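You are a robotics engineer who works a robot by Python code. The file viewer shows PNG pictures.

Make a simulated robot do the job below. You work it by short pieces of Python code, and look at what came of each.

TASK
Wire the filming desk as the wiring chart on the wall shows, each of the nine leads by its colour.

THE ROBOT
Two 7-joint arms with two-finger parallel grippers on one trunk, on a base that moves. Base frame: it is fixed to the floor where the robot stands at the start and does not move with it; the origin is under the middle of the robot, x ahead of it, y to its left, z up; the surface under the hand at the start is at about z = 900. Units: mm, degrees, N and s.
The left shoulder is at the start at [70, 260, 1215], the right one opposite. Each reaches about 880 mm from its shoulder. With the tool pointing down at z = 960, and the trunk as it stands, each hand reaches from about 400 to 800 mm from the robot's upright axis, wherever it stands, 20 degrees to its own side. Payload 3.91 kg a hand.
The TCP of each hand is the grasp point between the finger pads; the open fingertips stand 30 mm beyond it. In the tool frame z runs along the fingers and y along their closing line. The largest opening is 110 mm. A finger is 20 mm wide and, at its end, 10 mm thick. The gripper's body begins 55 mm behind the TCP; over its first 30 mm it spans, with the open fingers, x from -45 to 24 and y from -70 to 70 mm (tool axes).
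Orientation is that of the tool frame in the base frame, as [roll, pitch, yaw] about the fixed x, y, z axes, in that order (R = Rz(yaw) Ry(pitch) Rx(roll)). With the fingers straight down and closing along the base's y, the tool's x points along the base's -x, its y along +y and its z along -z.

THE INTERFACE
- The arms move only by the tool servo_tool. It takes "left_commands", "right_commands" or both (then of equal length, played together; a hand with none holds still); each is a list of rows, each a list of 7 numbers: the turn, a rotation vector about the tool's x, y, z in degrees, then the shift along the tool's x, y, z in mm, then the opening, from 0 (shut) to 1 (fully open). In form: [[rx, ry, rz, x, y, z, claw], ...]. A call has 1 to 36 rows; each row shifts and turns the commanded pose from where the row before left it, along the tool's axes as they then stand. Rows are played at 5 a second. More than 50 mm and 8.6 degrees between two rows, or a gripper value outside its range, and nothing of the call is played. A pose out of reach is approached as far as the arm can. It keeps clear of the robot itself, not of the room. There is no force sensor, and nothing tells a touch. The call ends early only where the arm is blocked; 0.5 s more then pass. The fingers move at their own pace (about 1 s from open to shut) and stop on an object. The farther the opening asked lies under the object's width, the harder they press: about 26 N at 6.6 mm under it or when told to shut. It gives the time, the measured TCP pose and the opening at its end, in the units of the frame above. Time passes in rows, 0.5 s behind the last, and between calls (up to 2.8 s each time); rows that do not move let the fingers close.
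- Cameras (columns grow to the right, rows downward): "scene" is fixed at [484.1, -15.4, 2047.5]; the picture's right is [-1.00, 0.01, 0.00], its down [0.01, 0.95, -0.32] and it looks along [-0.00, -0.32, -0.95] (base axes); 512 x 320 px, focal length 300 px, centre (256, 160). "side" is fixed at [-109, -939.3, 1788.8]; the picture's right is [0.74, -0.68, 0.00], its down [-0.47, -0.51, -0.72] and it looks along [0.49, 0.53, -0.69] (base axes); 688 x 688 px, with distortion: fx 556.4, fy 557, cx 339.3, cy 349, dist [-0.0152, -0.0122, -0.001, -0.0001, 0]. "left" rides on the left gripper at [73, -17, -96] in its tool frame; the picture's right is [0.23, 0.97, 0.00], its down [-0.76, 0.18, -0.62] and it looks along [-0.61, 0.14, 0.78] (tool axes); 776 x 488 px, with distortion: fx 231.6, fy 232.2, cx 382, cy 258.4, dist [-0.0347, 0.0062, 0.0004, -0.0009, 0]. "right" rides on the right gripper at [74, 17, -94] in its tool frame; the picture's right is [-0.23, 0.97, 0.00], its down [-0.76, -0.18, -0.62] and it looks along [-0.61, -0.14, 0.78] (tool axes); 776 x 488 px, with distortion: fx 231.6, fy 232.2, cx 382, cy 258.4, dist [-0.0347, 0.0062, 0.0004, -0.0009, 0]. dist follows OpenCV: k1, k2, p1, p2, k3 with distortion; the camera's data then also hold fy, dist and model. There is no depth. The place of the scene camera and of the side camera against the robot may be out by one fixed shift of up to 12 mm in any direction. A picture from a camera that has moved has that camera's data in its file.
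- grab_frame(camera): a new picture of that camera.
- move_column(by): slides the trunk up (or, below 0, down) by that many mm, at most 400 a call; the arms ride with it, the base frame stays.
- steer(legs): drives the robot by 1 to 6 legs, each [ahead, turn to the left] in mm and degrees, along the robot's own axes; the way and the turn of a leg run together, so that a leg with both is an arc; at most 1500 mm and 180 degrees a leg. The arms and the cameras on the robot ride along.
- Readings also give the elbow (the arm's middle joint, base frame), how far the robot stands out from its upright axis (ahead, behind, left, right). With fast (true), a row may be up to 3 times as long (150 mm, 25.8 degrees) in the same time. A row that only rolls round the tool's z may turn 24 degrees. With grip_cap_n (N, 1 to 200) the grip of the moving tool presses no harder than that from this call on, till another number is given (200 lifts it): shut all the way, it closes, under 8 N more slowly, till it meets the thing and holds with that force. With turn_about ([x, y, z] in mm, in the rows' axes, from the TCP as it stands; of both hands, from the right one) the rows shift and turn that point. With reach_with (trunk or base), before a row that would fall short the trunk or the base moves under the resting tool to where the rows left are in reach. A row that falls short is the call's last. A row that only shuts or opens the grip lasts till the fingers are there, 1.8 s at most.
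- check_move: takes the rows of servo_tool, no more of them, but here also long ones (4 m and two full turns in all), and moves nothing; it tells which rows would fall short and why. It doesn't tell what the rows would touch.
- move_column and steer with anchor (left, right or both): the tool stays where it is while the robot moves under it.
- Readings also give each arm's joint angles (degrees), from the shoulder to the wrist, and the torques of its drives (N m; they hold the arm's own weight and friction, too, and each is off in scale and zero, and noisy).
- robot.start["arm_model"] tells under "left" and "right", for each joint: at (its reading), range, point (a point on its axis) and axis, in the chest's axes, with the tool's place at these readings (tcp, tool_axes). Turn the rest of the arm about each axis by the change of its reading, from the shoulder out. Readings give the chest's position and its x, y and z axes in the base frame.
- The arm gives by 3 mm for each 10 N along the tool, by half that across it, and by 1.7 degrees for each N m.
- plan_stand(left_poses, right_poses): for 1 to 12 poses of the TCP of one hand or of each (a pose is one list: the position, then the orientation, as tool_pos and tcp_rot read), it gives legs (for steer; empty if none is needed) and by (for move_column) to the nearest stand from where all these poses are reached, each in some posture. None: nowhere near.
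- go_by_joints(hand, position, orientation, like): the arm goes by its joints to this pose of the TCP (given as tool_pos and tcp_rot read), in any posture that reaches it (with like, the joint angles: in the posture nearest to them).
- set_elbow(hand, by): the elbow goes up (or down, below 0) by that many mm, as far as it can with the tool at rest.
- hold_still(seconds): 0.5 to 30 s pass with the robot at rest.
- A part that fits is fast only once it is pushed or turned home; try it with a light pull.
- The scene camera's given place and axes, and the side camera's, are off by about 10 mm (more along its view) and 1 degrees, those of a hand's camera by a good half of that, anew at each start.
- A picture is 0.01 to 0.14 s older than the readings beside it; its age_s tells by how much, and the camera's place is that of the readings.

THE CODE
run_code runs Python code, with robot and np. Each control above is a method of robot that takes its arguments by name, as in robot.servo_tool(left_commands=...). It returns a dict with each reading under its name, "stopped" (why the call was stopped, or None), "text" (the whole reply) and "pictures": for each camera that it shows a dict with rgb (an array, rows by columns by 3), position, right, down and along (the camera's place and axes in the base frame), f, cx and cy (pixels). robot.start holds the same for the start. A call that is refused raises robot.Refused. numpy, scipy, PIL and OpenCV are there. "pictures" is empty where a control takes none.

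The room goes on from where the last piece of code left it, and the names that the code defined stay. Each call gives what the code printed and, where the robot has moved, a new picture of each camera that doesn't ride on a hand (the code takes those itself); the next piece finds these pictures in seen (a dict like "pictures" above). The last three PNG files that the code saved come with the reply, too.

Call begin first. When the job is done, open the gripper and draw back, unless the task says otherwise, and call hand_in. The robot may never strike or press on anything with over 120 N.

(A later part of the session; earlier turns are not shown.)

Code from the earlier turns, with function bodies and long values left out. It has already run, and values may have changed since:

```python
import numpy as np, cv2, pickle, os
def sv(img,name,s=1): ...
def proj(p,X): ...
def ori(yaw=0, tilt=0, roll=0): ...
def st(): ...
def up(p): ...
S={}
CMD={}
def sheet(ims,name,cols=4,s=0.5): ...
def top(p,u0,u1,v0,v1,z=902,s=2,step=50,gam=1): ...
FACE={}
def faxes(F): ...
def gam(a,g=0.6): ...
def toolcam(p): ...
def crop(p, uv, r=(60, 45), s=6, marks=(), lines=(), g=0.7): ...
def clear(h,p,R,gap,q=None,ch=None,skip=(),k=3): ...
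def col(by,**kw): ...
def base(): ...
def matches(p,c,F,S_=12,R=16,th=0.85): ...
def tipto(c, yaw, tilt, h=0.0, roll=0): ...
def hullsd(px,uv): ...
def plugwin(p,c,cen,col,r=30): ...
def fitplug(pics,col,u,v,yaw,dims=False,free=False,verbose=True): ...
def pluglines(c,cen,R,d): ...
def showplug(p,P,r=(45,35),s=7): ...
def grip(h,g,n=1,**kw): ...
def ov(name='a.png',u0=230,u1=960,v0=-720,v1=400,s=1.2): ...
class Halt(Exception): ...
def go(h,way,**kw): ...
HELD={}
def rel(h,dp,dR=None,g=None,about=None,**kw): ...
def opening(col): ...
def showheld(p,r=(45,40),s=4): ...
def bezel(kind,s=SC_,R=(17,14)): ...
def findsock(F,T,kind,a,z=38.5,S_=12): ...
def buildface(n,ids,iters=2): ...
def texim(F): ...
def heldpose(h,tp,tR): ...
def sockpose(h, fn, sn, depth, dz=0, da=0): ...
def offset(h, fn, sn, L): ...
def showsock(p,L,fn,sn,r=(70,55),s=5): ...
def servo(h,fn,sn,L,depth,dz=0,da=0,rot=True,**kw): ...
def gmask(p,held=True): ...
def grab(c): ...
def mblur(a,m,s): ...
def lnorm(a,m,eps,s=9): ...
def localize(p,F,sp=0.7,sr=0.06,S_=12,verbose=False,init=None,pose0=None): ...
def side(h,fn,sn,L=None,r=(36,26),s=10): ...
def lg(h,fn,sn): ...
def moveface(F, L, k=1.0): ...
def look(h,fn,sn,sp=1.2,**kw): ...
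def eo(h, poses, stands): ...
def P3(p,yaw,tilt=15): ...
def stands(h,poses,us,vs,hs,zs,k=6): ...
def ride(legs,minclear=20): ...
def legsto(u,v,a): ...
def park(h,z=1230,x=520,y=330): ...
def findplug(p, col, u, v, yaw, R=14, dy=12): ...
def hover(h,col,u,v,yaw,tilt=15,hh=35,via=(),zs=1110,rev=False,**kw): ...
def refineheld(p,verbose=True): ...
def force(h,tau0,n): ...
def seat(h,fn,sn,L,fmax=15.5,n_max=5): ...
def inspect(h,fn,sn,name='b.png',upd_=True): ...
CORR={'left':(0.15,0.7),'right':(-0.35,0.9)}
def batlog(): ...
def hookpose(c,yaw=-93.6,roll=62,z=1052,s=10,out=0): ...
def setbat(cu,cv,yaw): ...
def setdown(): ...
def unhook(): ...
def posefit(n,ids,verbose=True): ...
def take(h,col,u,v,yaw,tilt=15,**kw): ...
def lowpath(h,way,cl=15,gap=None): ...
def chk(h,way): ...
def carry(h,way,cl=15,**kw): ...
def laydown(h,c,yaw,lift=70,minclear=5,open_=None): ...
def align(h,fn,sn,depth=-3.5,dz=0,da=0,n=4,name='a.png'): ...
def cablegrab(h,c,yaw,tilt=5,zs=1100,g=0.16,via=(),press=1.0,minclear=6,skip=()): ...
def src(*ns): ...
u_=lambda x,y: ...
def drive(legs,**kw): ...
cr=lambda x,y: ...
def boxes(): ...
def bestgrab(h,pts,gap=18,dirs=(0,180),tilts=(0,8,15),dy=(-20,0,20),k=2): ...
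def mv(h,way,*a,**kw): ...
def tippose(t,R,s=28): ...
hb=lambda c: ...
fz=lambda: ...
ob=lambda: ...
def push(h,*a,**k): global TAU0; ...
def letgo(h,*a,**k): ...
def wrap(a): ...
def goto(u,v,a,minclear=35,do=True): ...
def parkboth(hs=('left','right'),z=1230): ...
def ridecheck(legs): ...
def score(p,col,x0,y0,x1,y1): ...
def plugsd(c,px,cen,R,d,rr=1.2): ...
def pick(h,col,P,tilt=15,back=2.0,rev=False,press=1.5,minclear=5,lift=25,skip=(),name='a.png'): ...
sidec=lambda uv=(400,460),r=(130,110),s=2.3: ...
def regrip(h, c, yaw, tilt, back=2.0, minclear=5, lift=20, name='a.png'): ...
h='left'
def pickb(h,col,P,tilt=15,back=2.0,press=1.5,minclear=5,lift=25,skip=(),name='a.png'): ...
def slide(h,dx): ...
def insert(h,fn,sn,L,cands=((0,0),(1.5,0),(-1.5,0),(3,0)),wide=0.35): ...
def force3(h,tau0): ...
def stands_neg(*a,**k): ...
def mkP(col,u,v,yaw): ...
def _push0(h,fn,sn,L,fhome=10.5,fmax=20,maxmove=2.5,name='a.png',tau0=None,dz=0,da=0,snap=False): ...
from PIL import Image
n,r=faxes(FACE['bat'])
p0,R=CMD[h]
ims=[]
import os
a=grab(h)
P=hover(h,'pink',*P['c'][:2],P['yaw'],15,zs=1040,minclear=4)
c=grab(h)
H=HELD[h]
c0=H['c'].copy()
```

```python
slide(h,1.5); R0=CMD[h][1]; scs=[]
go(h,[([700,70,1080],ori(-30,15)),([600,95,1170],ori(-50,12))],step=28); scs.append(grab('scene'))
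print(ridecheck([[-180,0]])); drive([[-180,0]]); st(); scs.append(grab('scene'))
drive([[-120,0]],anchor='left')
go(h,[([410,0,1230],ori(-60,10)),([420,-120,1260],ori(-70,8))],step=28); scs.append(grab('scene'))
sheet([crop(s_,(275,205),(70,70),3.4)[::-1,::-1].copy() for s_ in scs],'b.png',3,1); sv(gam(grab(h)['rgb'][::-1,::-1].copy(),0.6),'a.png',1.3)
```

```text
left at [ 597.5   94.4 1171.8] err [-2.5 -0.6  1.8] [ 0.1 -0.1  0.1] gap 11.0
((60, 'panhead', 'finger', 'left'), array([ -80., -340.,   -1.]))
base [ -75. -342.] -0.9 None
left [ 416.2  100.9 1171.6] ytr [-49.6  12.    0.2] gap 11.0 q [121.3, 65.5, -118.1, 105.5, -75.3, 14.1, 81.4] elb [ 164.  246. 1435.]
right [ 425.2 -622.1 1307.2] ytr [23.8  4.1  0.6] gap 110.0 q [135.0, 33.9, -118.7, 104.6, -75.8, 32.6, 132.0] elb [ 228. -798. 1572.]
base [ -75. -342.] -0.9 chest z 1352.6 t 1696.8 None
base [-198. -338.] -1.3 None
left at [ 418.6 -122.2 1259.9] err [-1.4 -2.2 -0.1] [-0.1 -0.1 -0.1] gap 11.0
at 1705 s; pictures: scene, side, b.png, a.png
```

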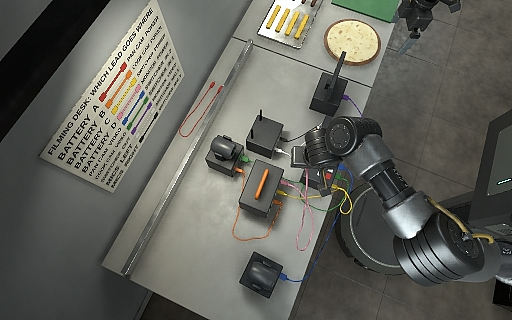

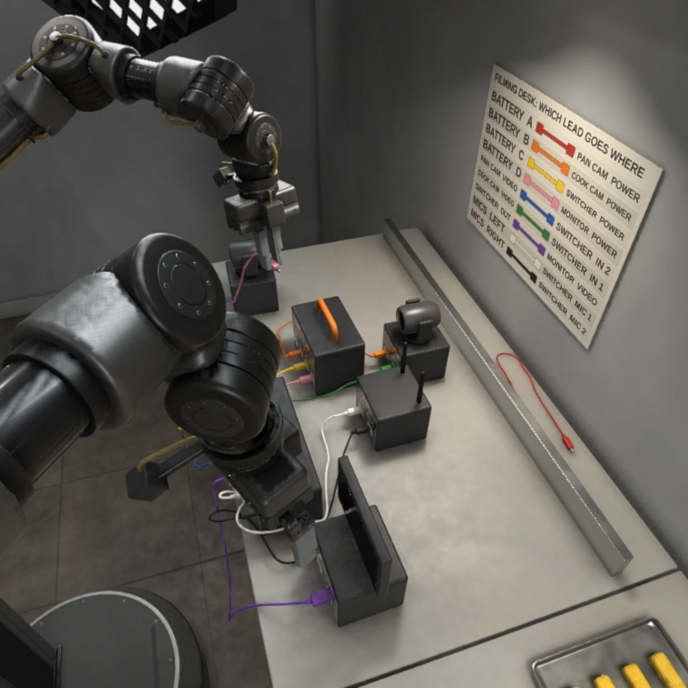

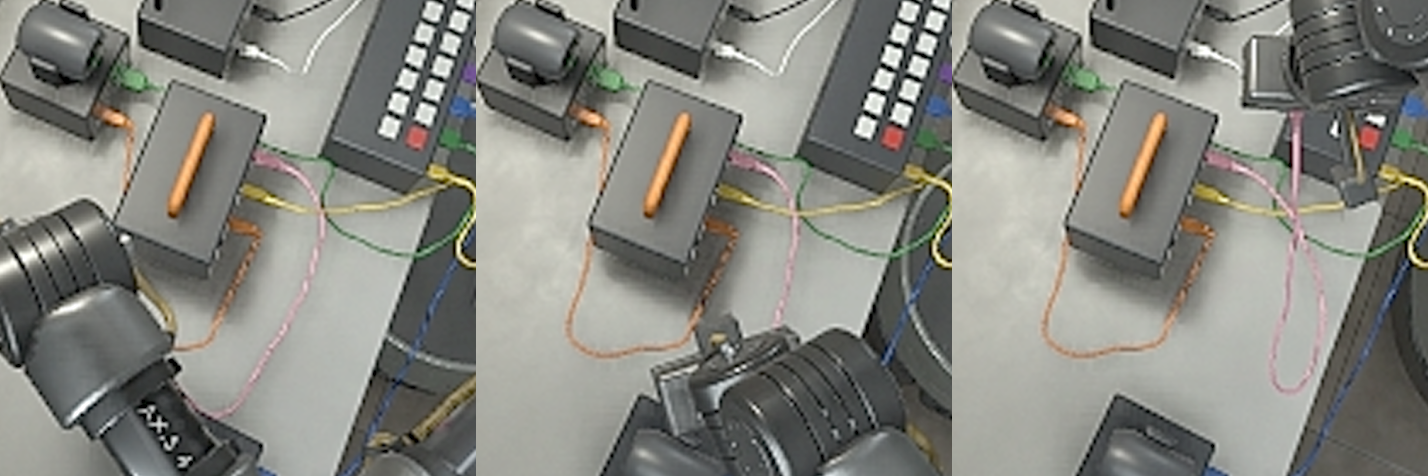

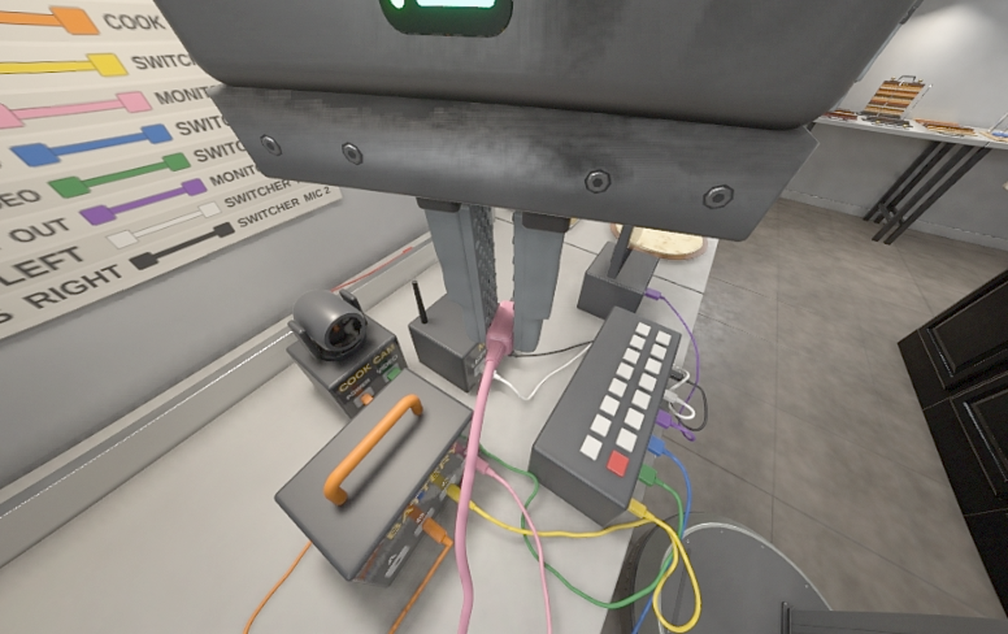

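```python
go(h,[([480,-250,1250],ori(-75,6))],step=28); sc=grab('scene')
print(ridecheck([[0,-64],[345,0],[0,67]]))
drive([[0,-64]],anchor='left'); st()
drive([[345,0]],anchor='left'); st()
sv(crop(sc,(290,185),(80,70),4)[::-1,::-1].copy(),'a.png',1)
```

```text
left at [ 480.5 -249.8 1248.4] err [ 0.5  0.2 -1.6] [0.3 0.2 0.2] gap 11.0
((78, 'screen', 'finger', 'left'), array([ -54., -651.,    2.]))
base [-201. -342.] -38.2 None
left [ 478.4 -238.8 1247.2] ytr [-74.6   5.9   0.1] gap 11.0 q [139.5, 60.7, -131.3, 99.4, -84.1, 22.6, 86.1] elb [ 331.  -20. 1497.]
right [  37.  -864.9 1306.3] ytr [-13.3   4.2   0.8] gap 110.0 q [134.7, 34.0, -117.8, 104.4, -76.6, 32.6, 131.9] elb [-230. -887. 1572.]
base [-201. -342.] -38.2 chest z 1350.7 t 1715.2 None
base [-147. -378.] -38.2 None
left [ 477.4 -238.7 1247.1] ytr [-74.6   5.9   0.1] gap 11.0 q [154.7, 67.0, -142.2, 113.7, -84.6, 22.9, 91.7] elb [ 351.   -8. 1492.]
right [  87.8 -905.2 1306.8] ytr [-13.3   4.2   0.8] gap 110.0 q [134.6, 34.0, -117.8, 104.5, -76.5, 32.5, 132.0] elb [-176. -927. 1574.]
base [-147. -378.] -38.2 chest z 1353.2 t 1718.9 None
at 1719 s; pictures: scene, side, a.png
```

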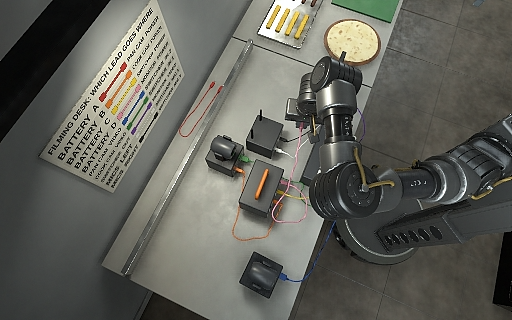

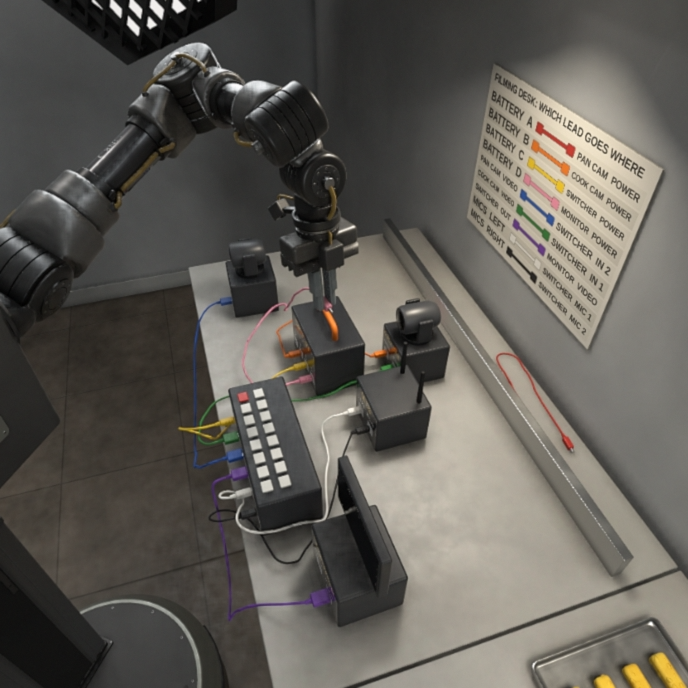

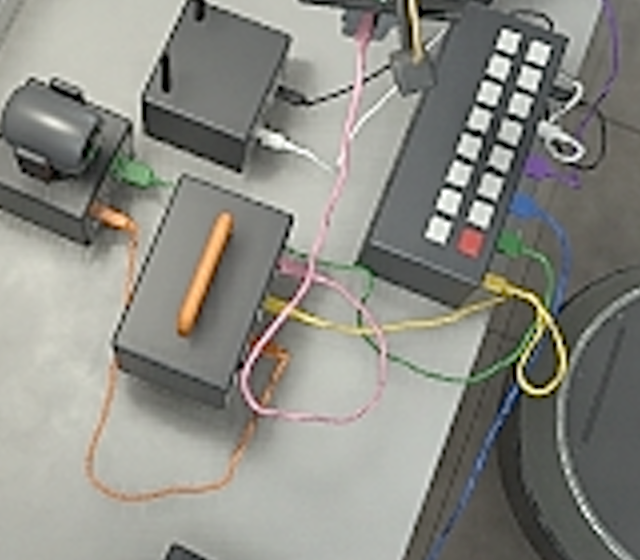

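```python
scs=[]; sds=[]
rel('right',[0,0,-80],step=30)
go(h,[([520,-350,1190],ori(-80,10))],step=22); scs.append(grab('scene')); sds.append(sidec((320,370),(110,100),2.2))
go(h,[([570,-450,1130],ori(-80,12))],step=20); scs.append(grab('scene')); sds.append(sidec((320,370),(110,100),2.2)); st()
sheet([crop(s_,(290,175),(60,60),4.5)[::-1,::-1].copy() for s_ in scs],'b.png',2,1); sheet(sds,'a.png',2,1)
```

```text
left at [ 520.6 -352.  1191.8] err [ 0.6 -2.   1.8] [-0.   0.   0.2] gap 11.0
left at [ 570.4 -449.6 1128.1] err [ 0.4  0.4 -1.9] [ 0.  -0.1  0.1] gap 11.0
left [ 570.4 -449.6 1128.1] ytr [-79.9  12.    0.1] gap 11.0 q [112.2, 43.3, -125.3, 83.6, -59.6, 18.3, 90.2] elb [ 434. -199. 1446.]
right [  86.3 -904.  1226.6] ytr [-13.3   4.2   0.8] gap 110.0 q [127.9, 35.6, -121.8, 110.6, -68.2, 23.0, 137.4] elb [-168. -949. 1537.]
base [-147. -378.] -38.2 chest z 1352.7 t 1724.0 None
at 1724 s; pictures: scene, side, b.png, a.png
```

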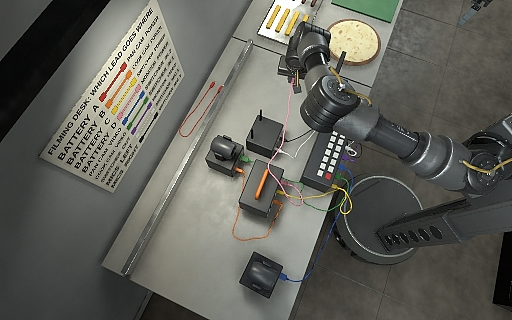

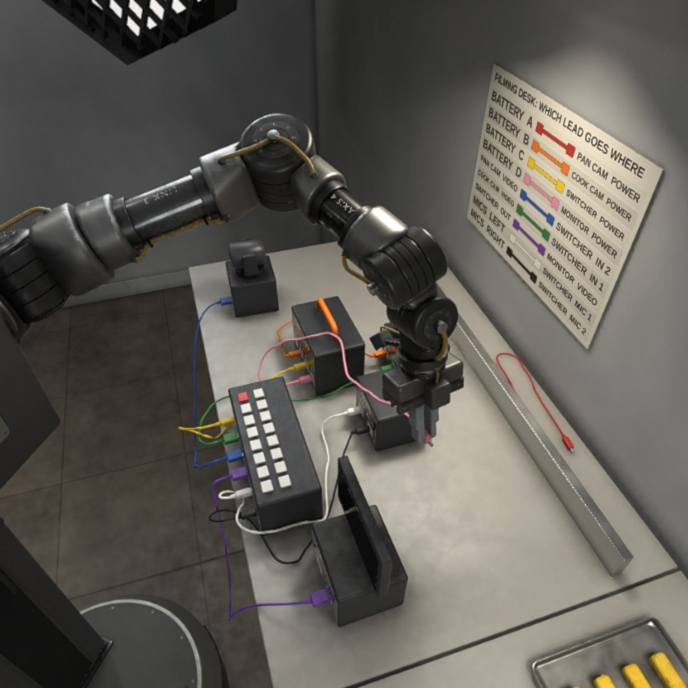

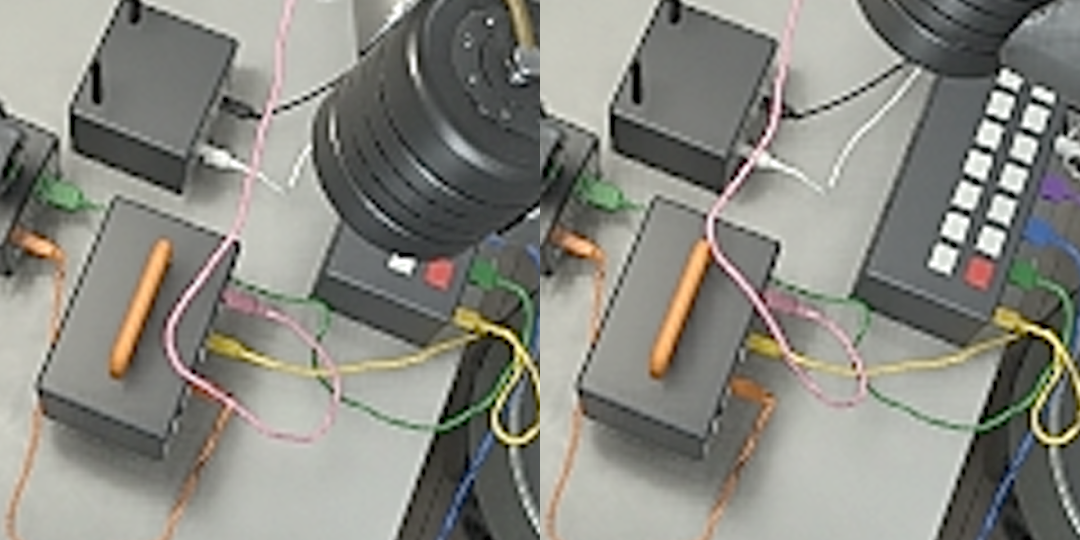

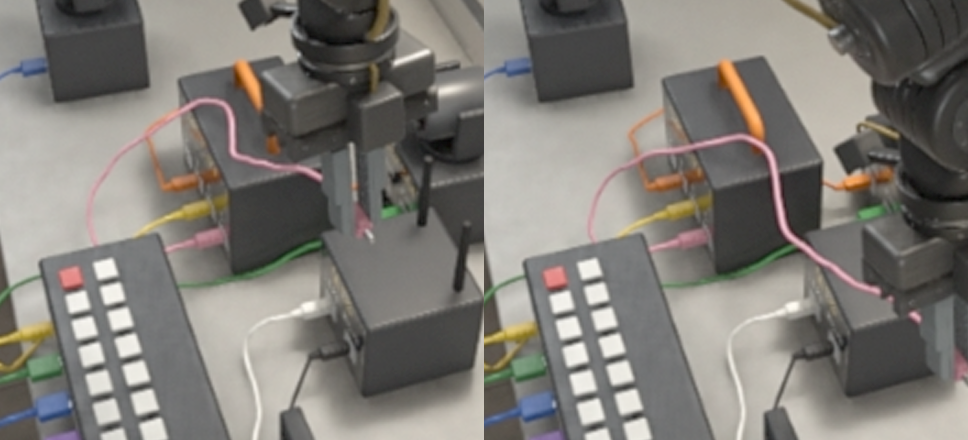

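```python
p,R=sockpose(h,'mon','POWER',5); print(p)
for v in (-450,-520,-600):
    stands('left',[P3(p,1,15)],[-420,-350,-280,-210],[v],[-45,-30,-15,0],[1300,1400],k=3)
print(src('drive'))
```

```text
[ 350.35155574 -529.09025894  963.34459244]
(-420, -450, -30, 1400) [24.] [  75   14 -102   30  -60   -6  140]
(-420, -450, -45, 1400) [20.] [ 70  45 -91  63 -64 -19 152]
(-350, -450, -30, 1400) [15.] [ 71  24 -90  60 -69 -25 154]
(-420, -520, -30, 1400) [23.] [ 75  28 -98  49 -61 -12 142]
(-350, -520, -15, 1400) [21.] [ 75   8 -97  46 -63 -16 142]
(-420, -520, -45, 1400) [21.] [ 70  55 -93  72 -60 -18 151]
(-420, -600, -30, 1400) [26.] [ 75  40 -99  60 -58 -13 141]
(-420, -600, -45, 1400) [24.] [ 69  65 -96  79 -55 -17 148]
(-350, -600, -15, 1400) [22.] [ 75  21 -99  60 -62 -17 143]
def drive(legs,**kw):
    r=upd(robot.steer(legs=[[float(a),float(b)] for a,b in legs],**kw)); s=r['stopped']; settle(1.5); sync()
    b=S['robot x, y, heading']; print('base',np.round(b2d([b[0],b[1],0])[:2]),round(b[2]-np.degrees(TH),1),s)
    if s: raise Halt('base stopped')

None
at 1724 s; pictures: none, as the robot has not moved
```

```python
drive([[150,0]],anchor='left'); st()
drive([[0,9-base()[2]]],anchor='left'); st()
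go(h,[([530,-425,1170],ori(-60,12)),([480,-432,1190],ori(-50,10))],step=22); st()
sheet([crop(grab('scene'),(290,165),(60,60),4.5)[::-1,::-1].copy(),sidec((320,390),(110,110),2.4)],'a.png',2,1)
```

```text
base [ -33. -472.] -37.6 None
left [ 570.5 -448.4 1130.2] ytr [-79.9  11.9   0.1] gap 11.0 q [120.1, 62.2, -123.5, 120.1, -66.1, 5.6, 104.3] elb [ 524. -166. 1435.]
right [ 204.9 -995.6 1226.5] ytr [-13.2   4.1   0.8] gap 110.0 q [128.1, 35.5, -121.8, 110.5, -68.3, 23.2, 137.3] elb [  -47. -1039.  1538.]
base [ -33. -472.] -37.6 chest z 1350.5 t 1729.1 None
base [ -31. -468.] 8.8 None
left [ 570.9 -448.8 1129.9] ytr [-79.6  11.7   0.3] gap 11.0 q [106.4, -10.8, -119.2, 60.7, -55.6, 31.7, 81.2] elb [ 368. -245. 1439.]
right [ 513.3 -660.8 1226.7] ytr [33.5  4.   0.8] gap 110.0 q [127.5, 35.7, -120.8, 110.3, -69.1, 23.1, 137.1] elb [ 371. -876. 1535.]
base [ -31. -468.] 8.8 chest z 1350.8 t 1737.9 None
left at [ 479.6 -431.4 1190.6] err [-0.4  0.6  0.6] [ 0.1 -0.1 -0.2] gap 11.0
left [ 479.6 -431.4 1190.6] ytr [-50.2  10.    0.1] gap 11.0 q [112.2, 0.0, -102.6, 91.7, -68.1, 16.0, 125.6] elb [ 353. -178. 1487.]
right [ 513.3 -660.7 1226.7] ytr [33.5  4.   0.8] gap 110.0 q [127.5, 35.7, -120.8, 110.3, -69.1, 23.1, 137.1] elb [ 371. -876. 1535.]
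base [ -31. -468.] 8.8 chest z 1350.9 t 1739.7 None
at 1740 s; pictures: scene, side, a.png
```

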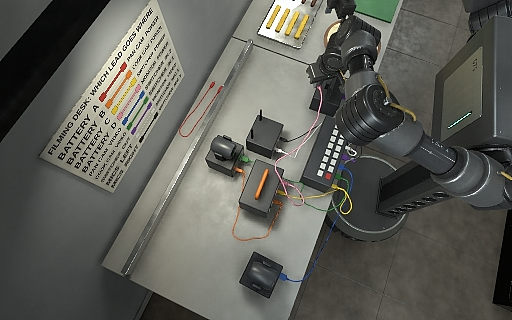

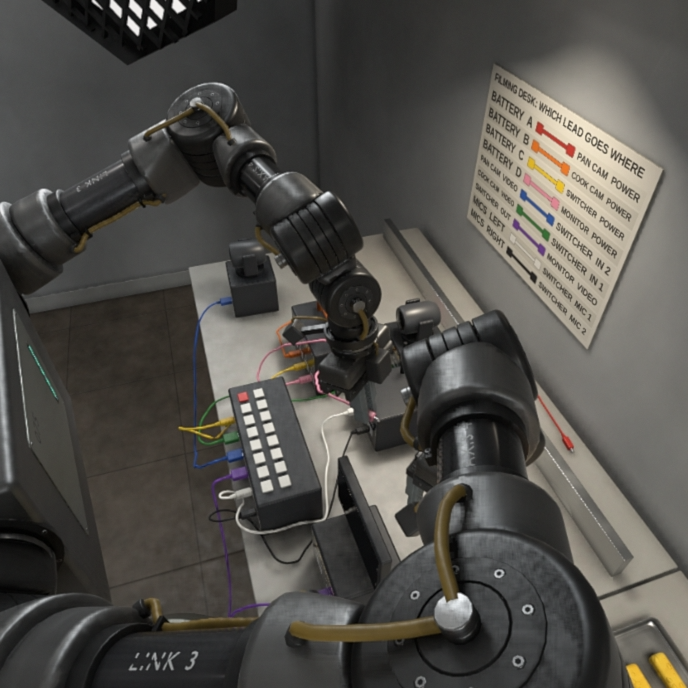

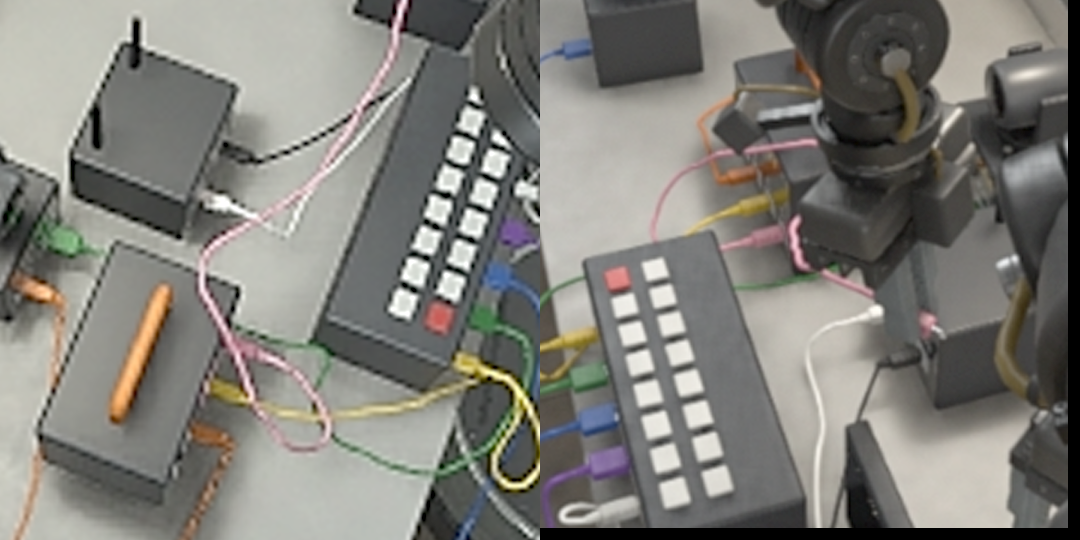

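```python
print(ridecheck([[-160,0]])); drive([[-160,0]])
drive([[-110,0]],anchor='left'); drive([[0,-18-base()[2]]],anchor='left'); st()
go(h,[([315,-540,1150],ori(-60,10))],step=20)
sheet([crop(grab('scene'),(305,150),(65,70),4)[::-1,::-1].copy(),sidec((310,430),(110,125),2.24)],'a.png',2,1)
```

```text
((24, 'screen', 'finger', 'left'), array([-189., -493.,    9.]))
base [-191. -494.] 8.8 None
base [-299. -514.] 8.7 None
base [-300. -513.] -17.9 None
left [ 316.2 -454.9 1191.2] ytr [-50.2  10.   -0.2] gap 11.0 q [112.8, 34.5, -107.7, 98.9, -73.9, 12.7, 122.5] elb [ 194. -201. 1469.]
right [  99.3 -924.7 1226.1] ytr [6.8 3.8 0.9] gap 110.0 q [127.0, 36.0, -120.0, 110.2, -69.8, 23.1, 137.0] elb [ -120. -1055.  1533.]
base [-300. -513.] -17.9 chest z 1350.2 t 1753.3 None
left at [ 315.4 -540.6 1148.8] err [ 0.4 -0.6 -1.2] [-0.2 -0.3  0.1] gap 11.0
at 1756 s; pictures: scene, side, a.png
```

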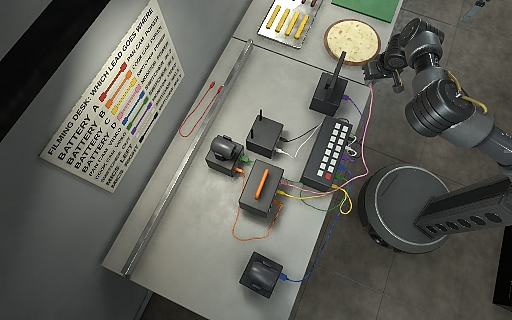

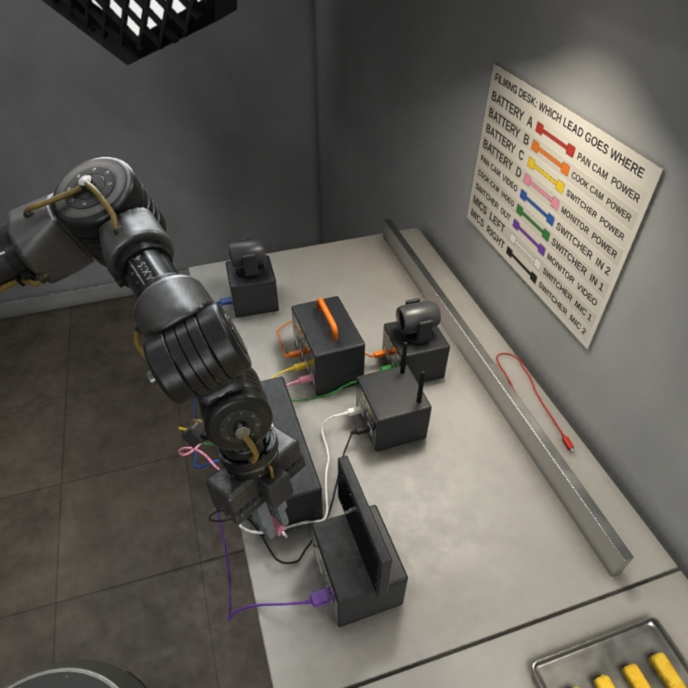

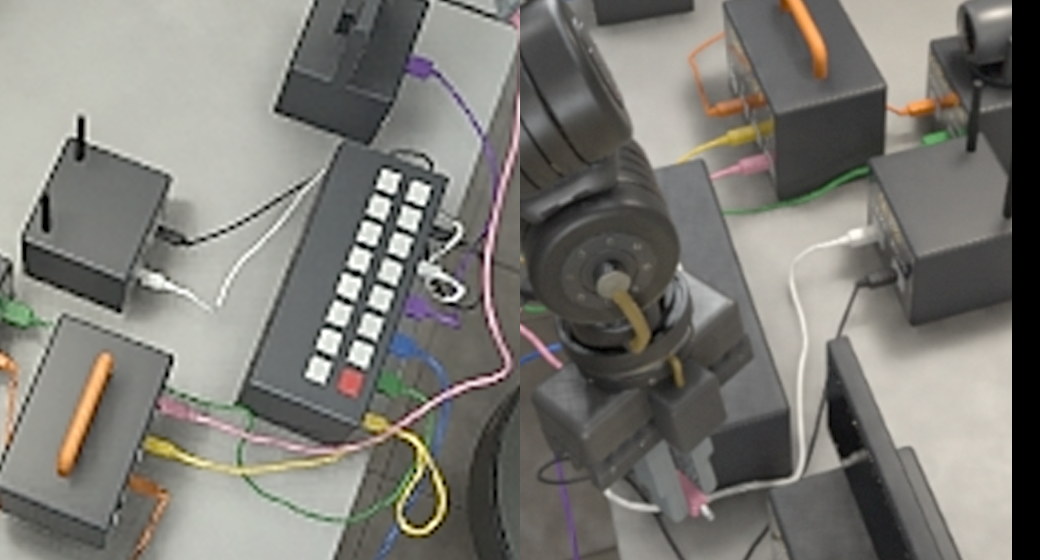

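```python
drive([[-90,0]],anchor='left'); col(40,anchor='left')
p,R=sockpose(h,'mon','POWER',-14)
W=[([290,-530,1080],ori(-35,13)),([295,-528,1010],ori(-10,15))]
print(chk(h,W+[(p,R),sockpose(h,'mon','POWER',12)]))
go(h,W,step=18); st()
sheet([crop(grab('scene'),(325,155),(60,70),4)[::-1,::-1].copy(),sidec((260,470),(110,125),2.24)],'a.png',2,1); sv(gam(grab(h)['rgb'][::-1,::-1].copy(),0.6),'b.png',1.3)
```

```text
base [-388. -488.] -17.8 None
col 1388.9 None
every row is in reach
left at [ 294.9 -526.9 1009.2] err [-0.1  1.1 -0.8] [ 0.   0.  -0.1] gap 11.0
left [ 294.9 -526.9 1009.2] ytr [-10.1  15.    0. ] gap 11.0 q [86.1, 13.2, -111.6, 65.5, -60.8, -7.6, 151.7] elb [ 131. -319. 1353.]
right [  13.4 -897.3 1266.3] ytr [6.8 3.8 0.9] gap 110.0 q [127.1, 35.9, -120.1, 110.1, -69.8, 23.2, 137.0] elb [ -210. -1029.  1572.]
base [-388. -488.] -17.8 chest z 1389.1 t 1764.9 None
at 1765 s; pictures: scene, side, a.png, b.png
```

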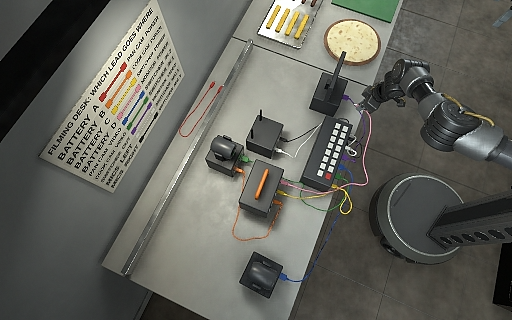

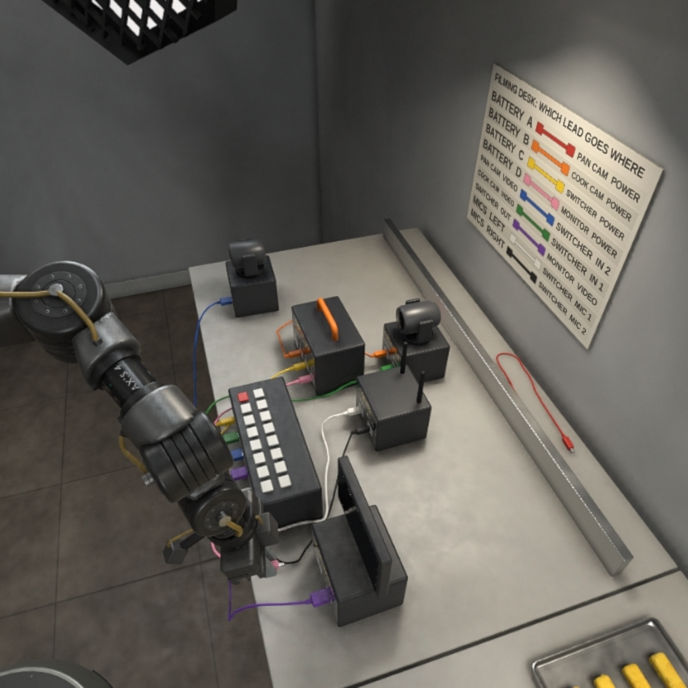

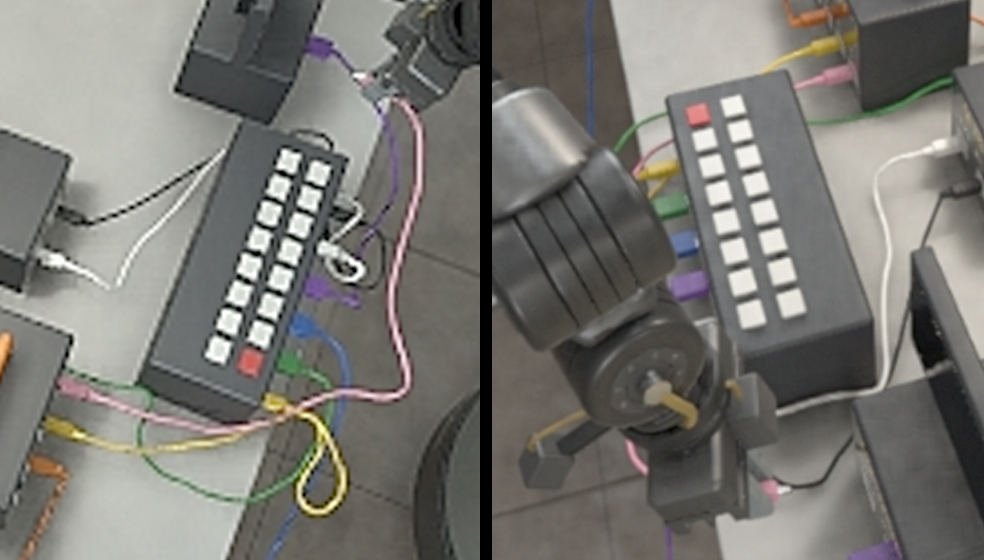

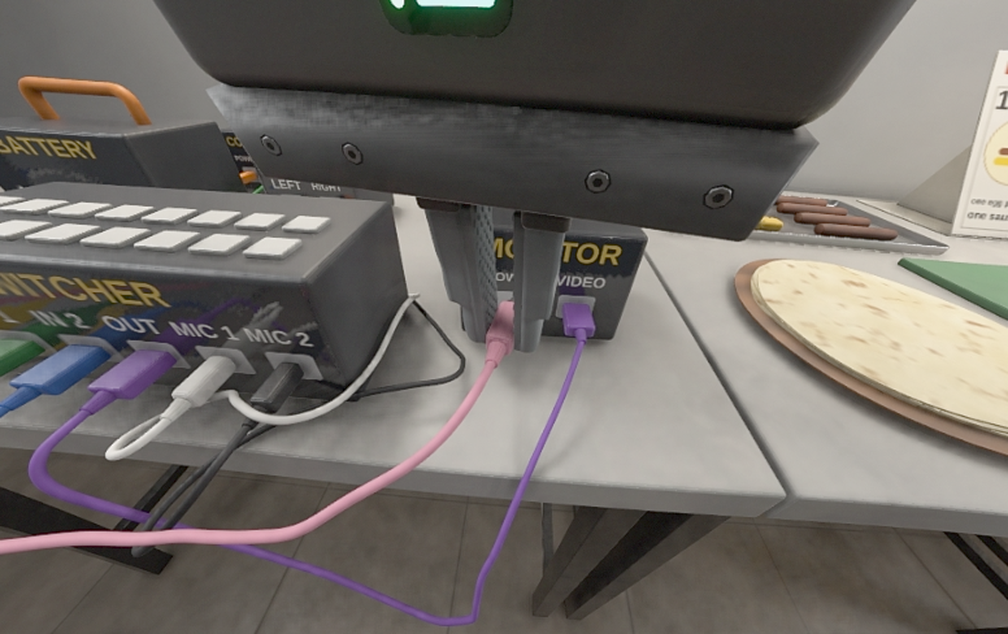

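```python
go(h,[(p+[-12,0,12],R),(p,R)],step=12,minclear=8)
L=align(h,'mon','POWER'); st()
sheet([crop(grab('scene'),(325,155),(60,70),4)[::-1,::-1].copy(),cv2.resize(gam(L['pic']['rgb'][::-1,::-1].copy(),0.6),None,fx=1.15,fy=1.15)],'b.png',2,1)
```

```text
left at [ 330.4 -529.2  961.7] err [-1.   0.2 -1.6] [0.1 0.  0.1] gap 11.0
depth,right,up [-16.49   0.08  -2.13] ypr [0.1 0.  0.1] n 68 med 0.46 d [-1.2  0.1 -0.2 -0.1] sd [0.17 0.06 0.1  0.16]
face [ 378.8 -569.5  900. ] 1.11
depth,right,up [-2.14 -1.43 -0.31] ypr [0.  0.1 0.1] n 83 med 0.57 d [-0.6  0.1  0.5  0. ] sd [0.18 0.05 0.1  0.14]
depth,right,up [-2.87 -0.15  0.47] ypr [-0.   0.1  0.1] n 87 med 0.67 d [-0.5  0.4 -1.1  0.1] sd [0.16 0.05 0.09 0.14]
left [ 343.9 -529.7  964.5] ytr [ 1.2 15.   0.1] gap 11.0 q [77.9, 1.3, -111.1, 30.3, -59.4, -0.4, 143.3] elb [  98. -393. 1303.]
right [  13.4 -897.3 1266.3] ytr [6.8 3.8 0.9] gap 110.0 q [127.0, 35.9, -120.1, 110.1, -69.7, 23.1, 137.1] elb [ -210. -1029.  1572.]
base [-388. -488.] -17.8 chest z 1391.4 t 1768.5 None
at 1769 s; pictures: scene, side, a.png, b.png
```

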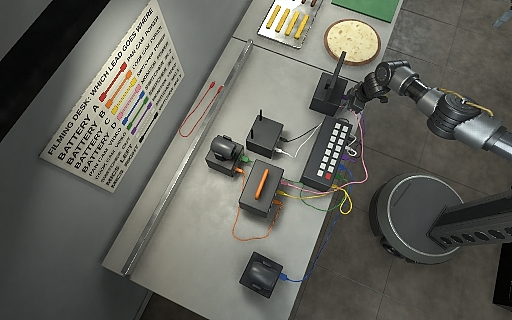

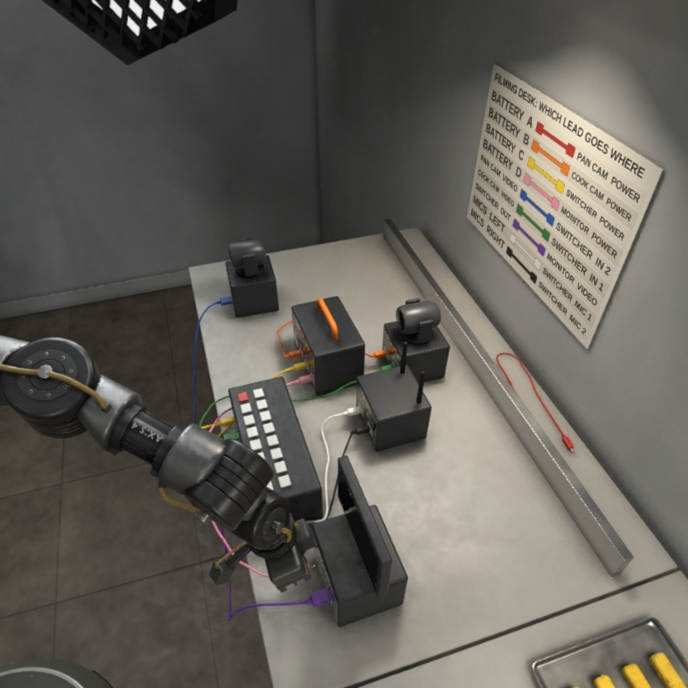

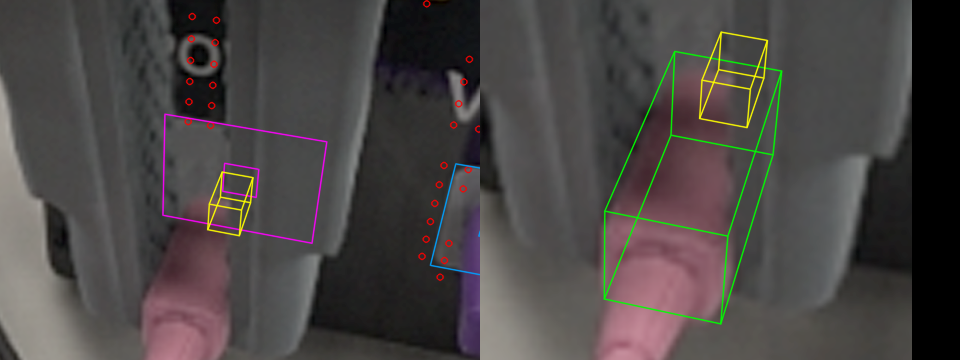

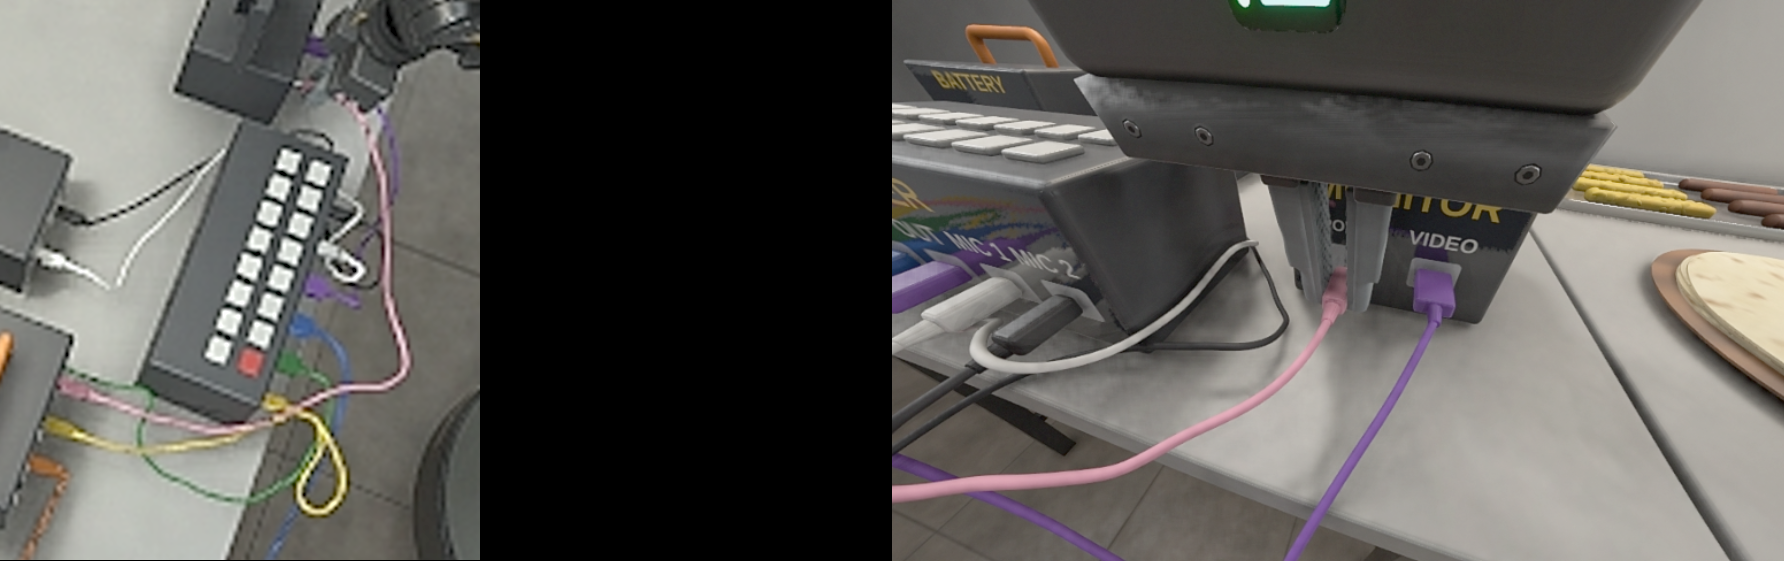

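```python
rel(h,[-15,0,0],step=8); drive([[35,0]],anchor='left')
go(h,sockpose(h,'mon','POWER',-12),step=8,minclear=6)
L=align(h,'mon','POWER'); print(S['left_joint angles'])
L=insert(h,'mon','POWER',L,cands=((0,0),(1.5,0),(-1.5,0)),wide=0.3)
```

```text
base [-355. -495.] -17.8 None
left at [ 334.5 -529.8  963. ] err [ 0.4 -0.3 -0.3] [0.1 0.1 0.1] gap 11.0
depth,right,up [-11.05   0.33   0.29] ypr [0.1 0.1 0.1] n 70 med 0.38 d [-0.1  0.1  0.2 -0.1] sd [0.18 0.06 0.1  0.16]
face [ 378.8 -569.5  900. ] 1.05
depth,right,up [-4.3   0.54 -0.03] ypr [0.  0.1 0.1] n 87 med 0.61 d [-0.   0.3 -0.   0.1] sd [0.16 0.05 0.09 0.14]
depth,right,up [-4.08  0.43 -0.01] ypr [-0.   0.1  0.1] n 89 med 0.67 d [ 0.3  0.1 -0.1  0.1] sd [0.16 0.05 0.09 0.14]
[78.4, 9.9, -105.6, 51.6, -62.2, -11.7, 151.8]
-1N(z2) -2.8(-0.4,-0.2) | -0N(z-1) -1.1(0.4,0.1) | 0N(z-1) 0.1(0.0,0.1) | 1N(z-1) 1.8(0.0,-0.0) | 2N(z-1) 2.4(-0.0,0.0) | 5N(z-0) 4.0(-0.0,0.1) | 6N(z-3) 4.8(0.0,0.0) | 8N(z-1) 5.6(0.0,0.0) | 8N(z-1) 8.0(0.0,0.0) | 8N(z-1) 9.6(0.0,-0.0) | 8N(z-1) 9.7(0.1,-0.0) | 9N(z-4) 10.4(0.0,-0.0) | 10N(z0) 10.4(0.1,-0.1) | 13N(z-3) 10.4(0.0,-0.1)
END home snap True ypr [ 0.   0.5 -0.1] n 99
face [ 378.6 -569.5  900. ] 0.87
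pull F -3.8 depth,right,up [10.55  0.02  0.05] ypr [ 0.  -0.5 -0.2] n 98 med 0.65 d [-0.2  0.1 -0.2  0.1] sd [0.16 0.04 0.09 0.16]
loc n 179 med 0.6 d [-1.11 -0.35 -0.66] [ 0.    0.02 -0.    0.04] sd [0.1  0.05 0.07 0.1 ]
face [ 379.7 -569.1  900. ] 0.9
at 1788 s; pictures: scene, side, a.png, b.png
```

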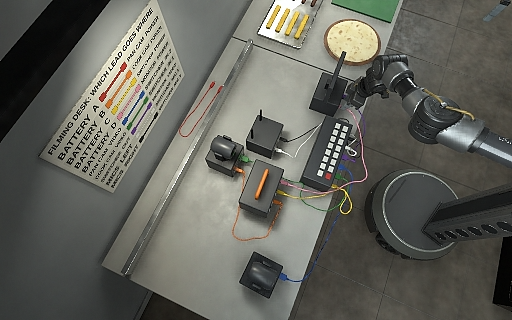

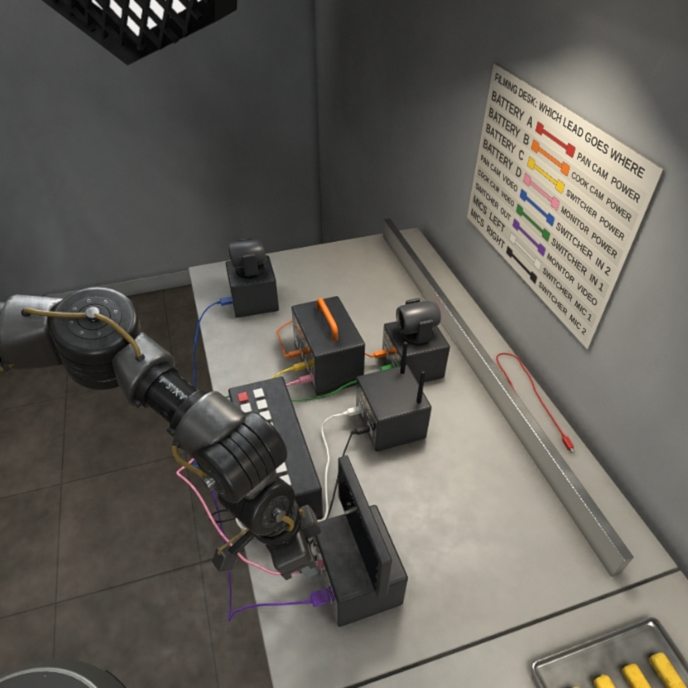

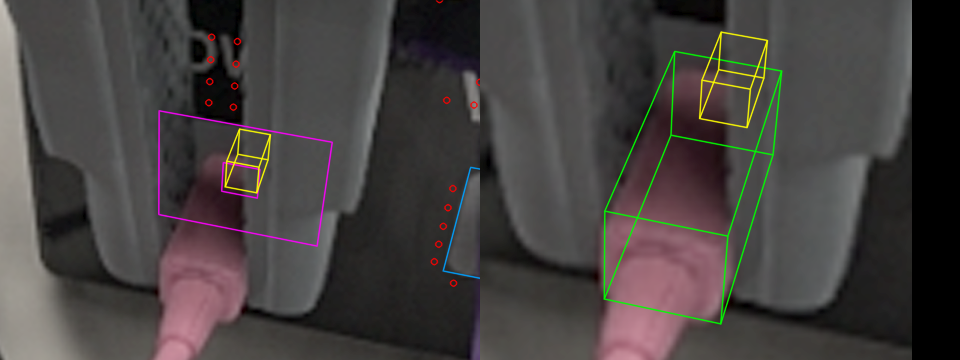

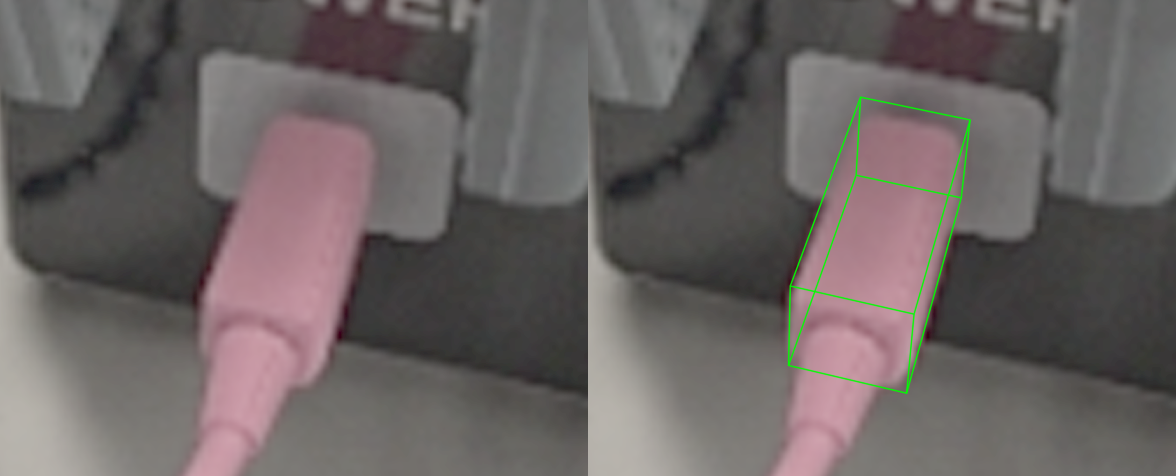

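```python
go(h,[([320,-528,1090],ori(0,15))],step=30,minclear=3); parkboth(('left',)); col(-40); st()
sc=grab('scene'); sd=grab('side')
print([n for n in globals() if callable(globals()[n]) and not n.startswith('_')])
sheet([crop(sc,(340,165),(50,70),4.5)[::-1,::-1].copy(),crop(sd,(240,490),(90,126),2.5)[::-1,::-1].copy()],'a.png',2,1)
print({k:v for k,v in S.items() if 'out' in k or 'stand' in k})
```

```text
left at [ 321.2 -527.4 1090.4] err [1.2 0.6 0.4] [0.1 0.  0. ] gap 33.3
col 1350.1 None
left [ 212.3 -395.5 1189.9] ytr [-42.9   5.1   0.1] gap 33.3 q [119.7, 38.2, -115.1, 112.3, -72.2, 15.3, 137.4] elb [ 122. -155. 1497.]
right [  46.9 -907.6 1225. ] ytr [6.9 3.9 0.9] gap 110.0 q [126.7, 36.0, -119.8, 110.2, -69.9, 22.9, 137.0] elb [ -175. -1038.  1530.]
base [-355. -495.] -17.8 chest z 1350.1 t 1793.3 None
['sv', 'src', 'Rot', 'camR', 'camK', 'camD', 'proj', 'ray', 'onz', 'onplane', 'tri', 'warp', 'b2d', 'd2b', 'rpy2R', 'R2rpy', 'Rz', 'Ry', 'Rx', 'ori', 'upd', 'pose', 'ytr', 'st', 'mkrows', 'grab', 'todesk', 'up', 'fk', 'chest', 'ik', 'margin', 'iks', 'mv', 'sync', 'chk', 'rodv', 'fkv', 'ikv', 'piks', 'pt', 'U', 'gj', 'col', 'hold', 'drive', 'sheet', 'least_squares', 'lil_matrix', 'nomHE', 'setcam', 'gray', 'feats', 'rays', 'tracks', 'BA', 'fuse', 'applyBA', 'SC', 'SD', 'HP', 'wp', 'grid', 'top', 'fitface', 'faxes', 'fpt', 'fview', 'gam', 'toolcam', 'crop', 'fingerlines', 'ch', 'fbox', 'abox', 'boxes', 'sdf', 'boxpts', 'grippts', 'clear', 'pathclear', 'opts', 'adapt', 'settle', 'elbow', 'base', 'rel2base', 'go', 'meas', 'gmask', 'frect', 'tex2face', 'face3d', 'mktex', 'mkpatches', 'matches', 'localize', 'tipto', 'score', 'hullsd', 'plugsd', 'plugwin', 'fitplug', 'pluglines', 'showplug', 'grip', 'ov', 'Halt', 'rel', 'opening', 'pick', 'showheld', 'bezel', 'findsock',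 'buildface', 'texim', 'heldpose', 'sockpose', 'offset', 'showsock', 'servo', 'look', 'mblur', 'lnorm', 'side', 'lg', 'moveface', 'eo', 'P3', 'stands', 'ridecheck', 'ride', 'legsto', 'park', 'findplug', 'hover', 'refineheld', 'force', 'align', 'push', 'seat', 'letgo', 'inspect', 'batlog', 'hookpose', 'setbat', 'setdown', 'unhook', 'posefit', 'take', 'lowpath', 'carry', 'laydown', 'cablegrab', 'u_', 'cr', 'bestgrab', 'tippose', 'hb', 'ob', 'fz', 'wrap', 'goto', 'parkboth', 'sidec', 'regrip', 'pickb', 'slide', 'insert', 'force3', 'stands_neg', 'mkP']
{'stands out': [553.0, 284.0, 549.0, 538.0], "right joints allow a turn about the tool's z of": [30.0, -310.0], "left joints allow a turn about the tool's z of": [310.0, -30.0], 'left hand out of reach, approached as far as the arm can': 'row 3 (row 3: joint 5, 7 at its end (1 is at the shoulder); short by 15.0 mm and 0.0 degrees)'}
at 1793 s; pictures: scene, side, a.png
```

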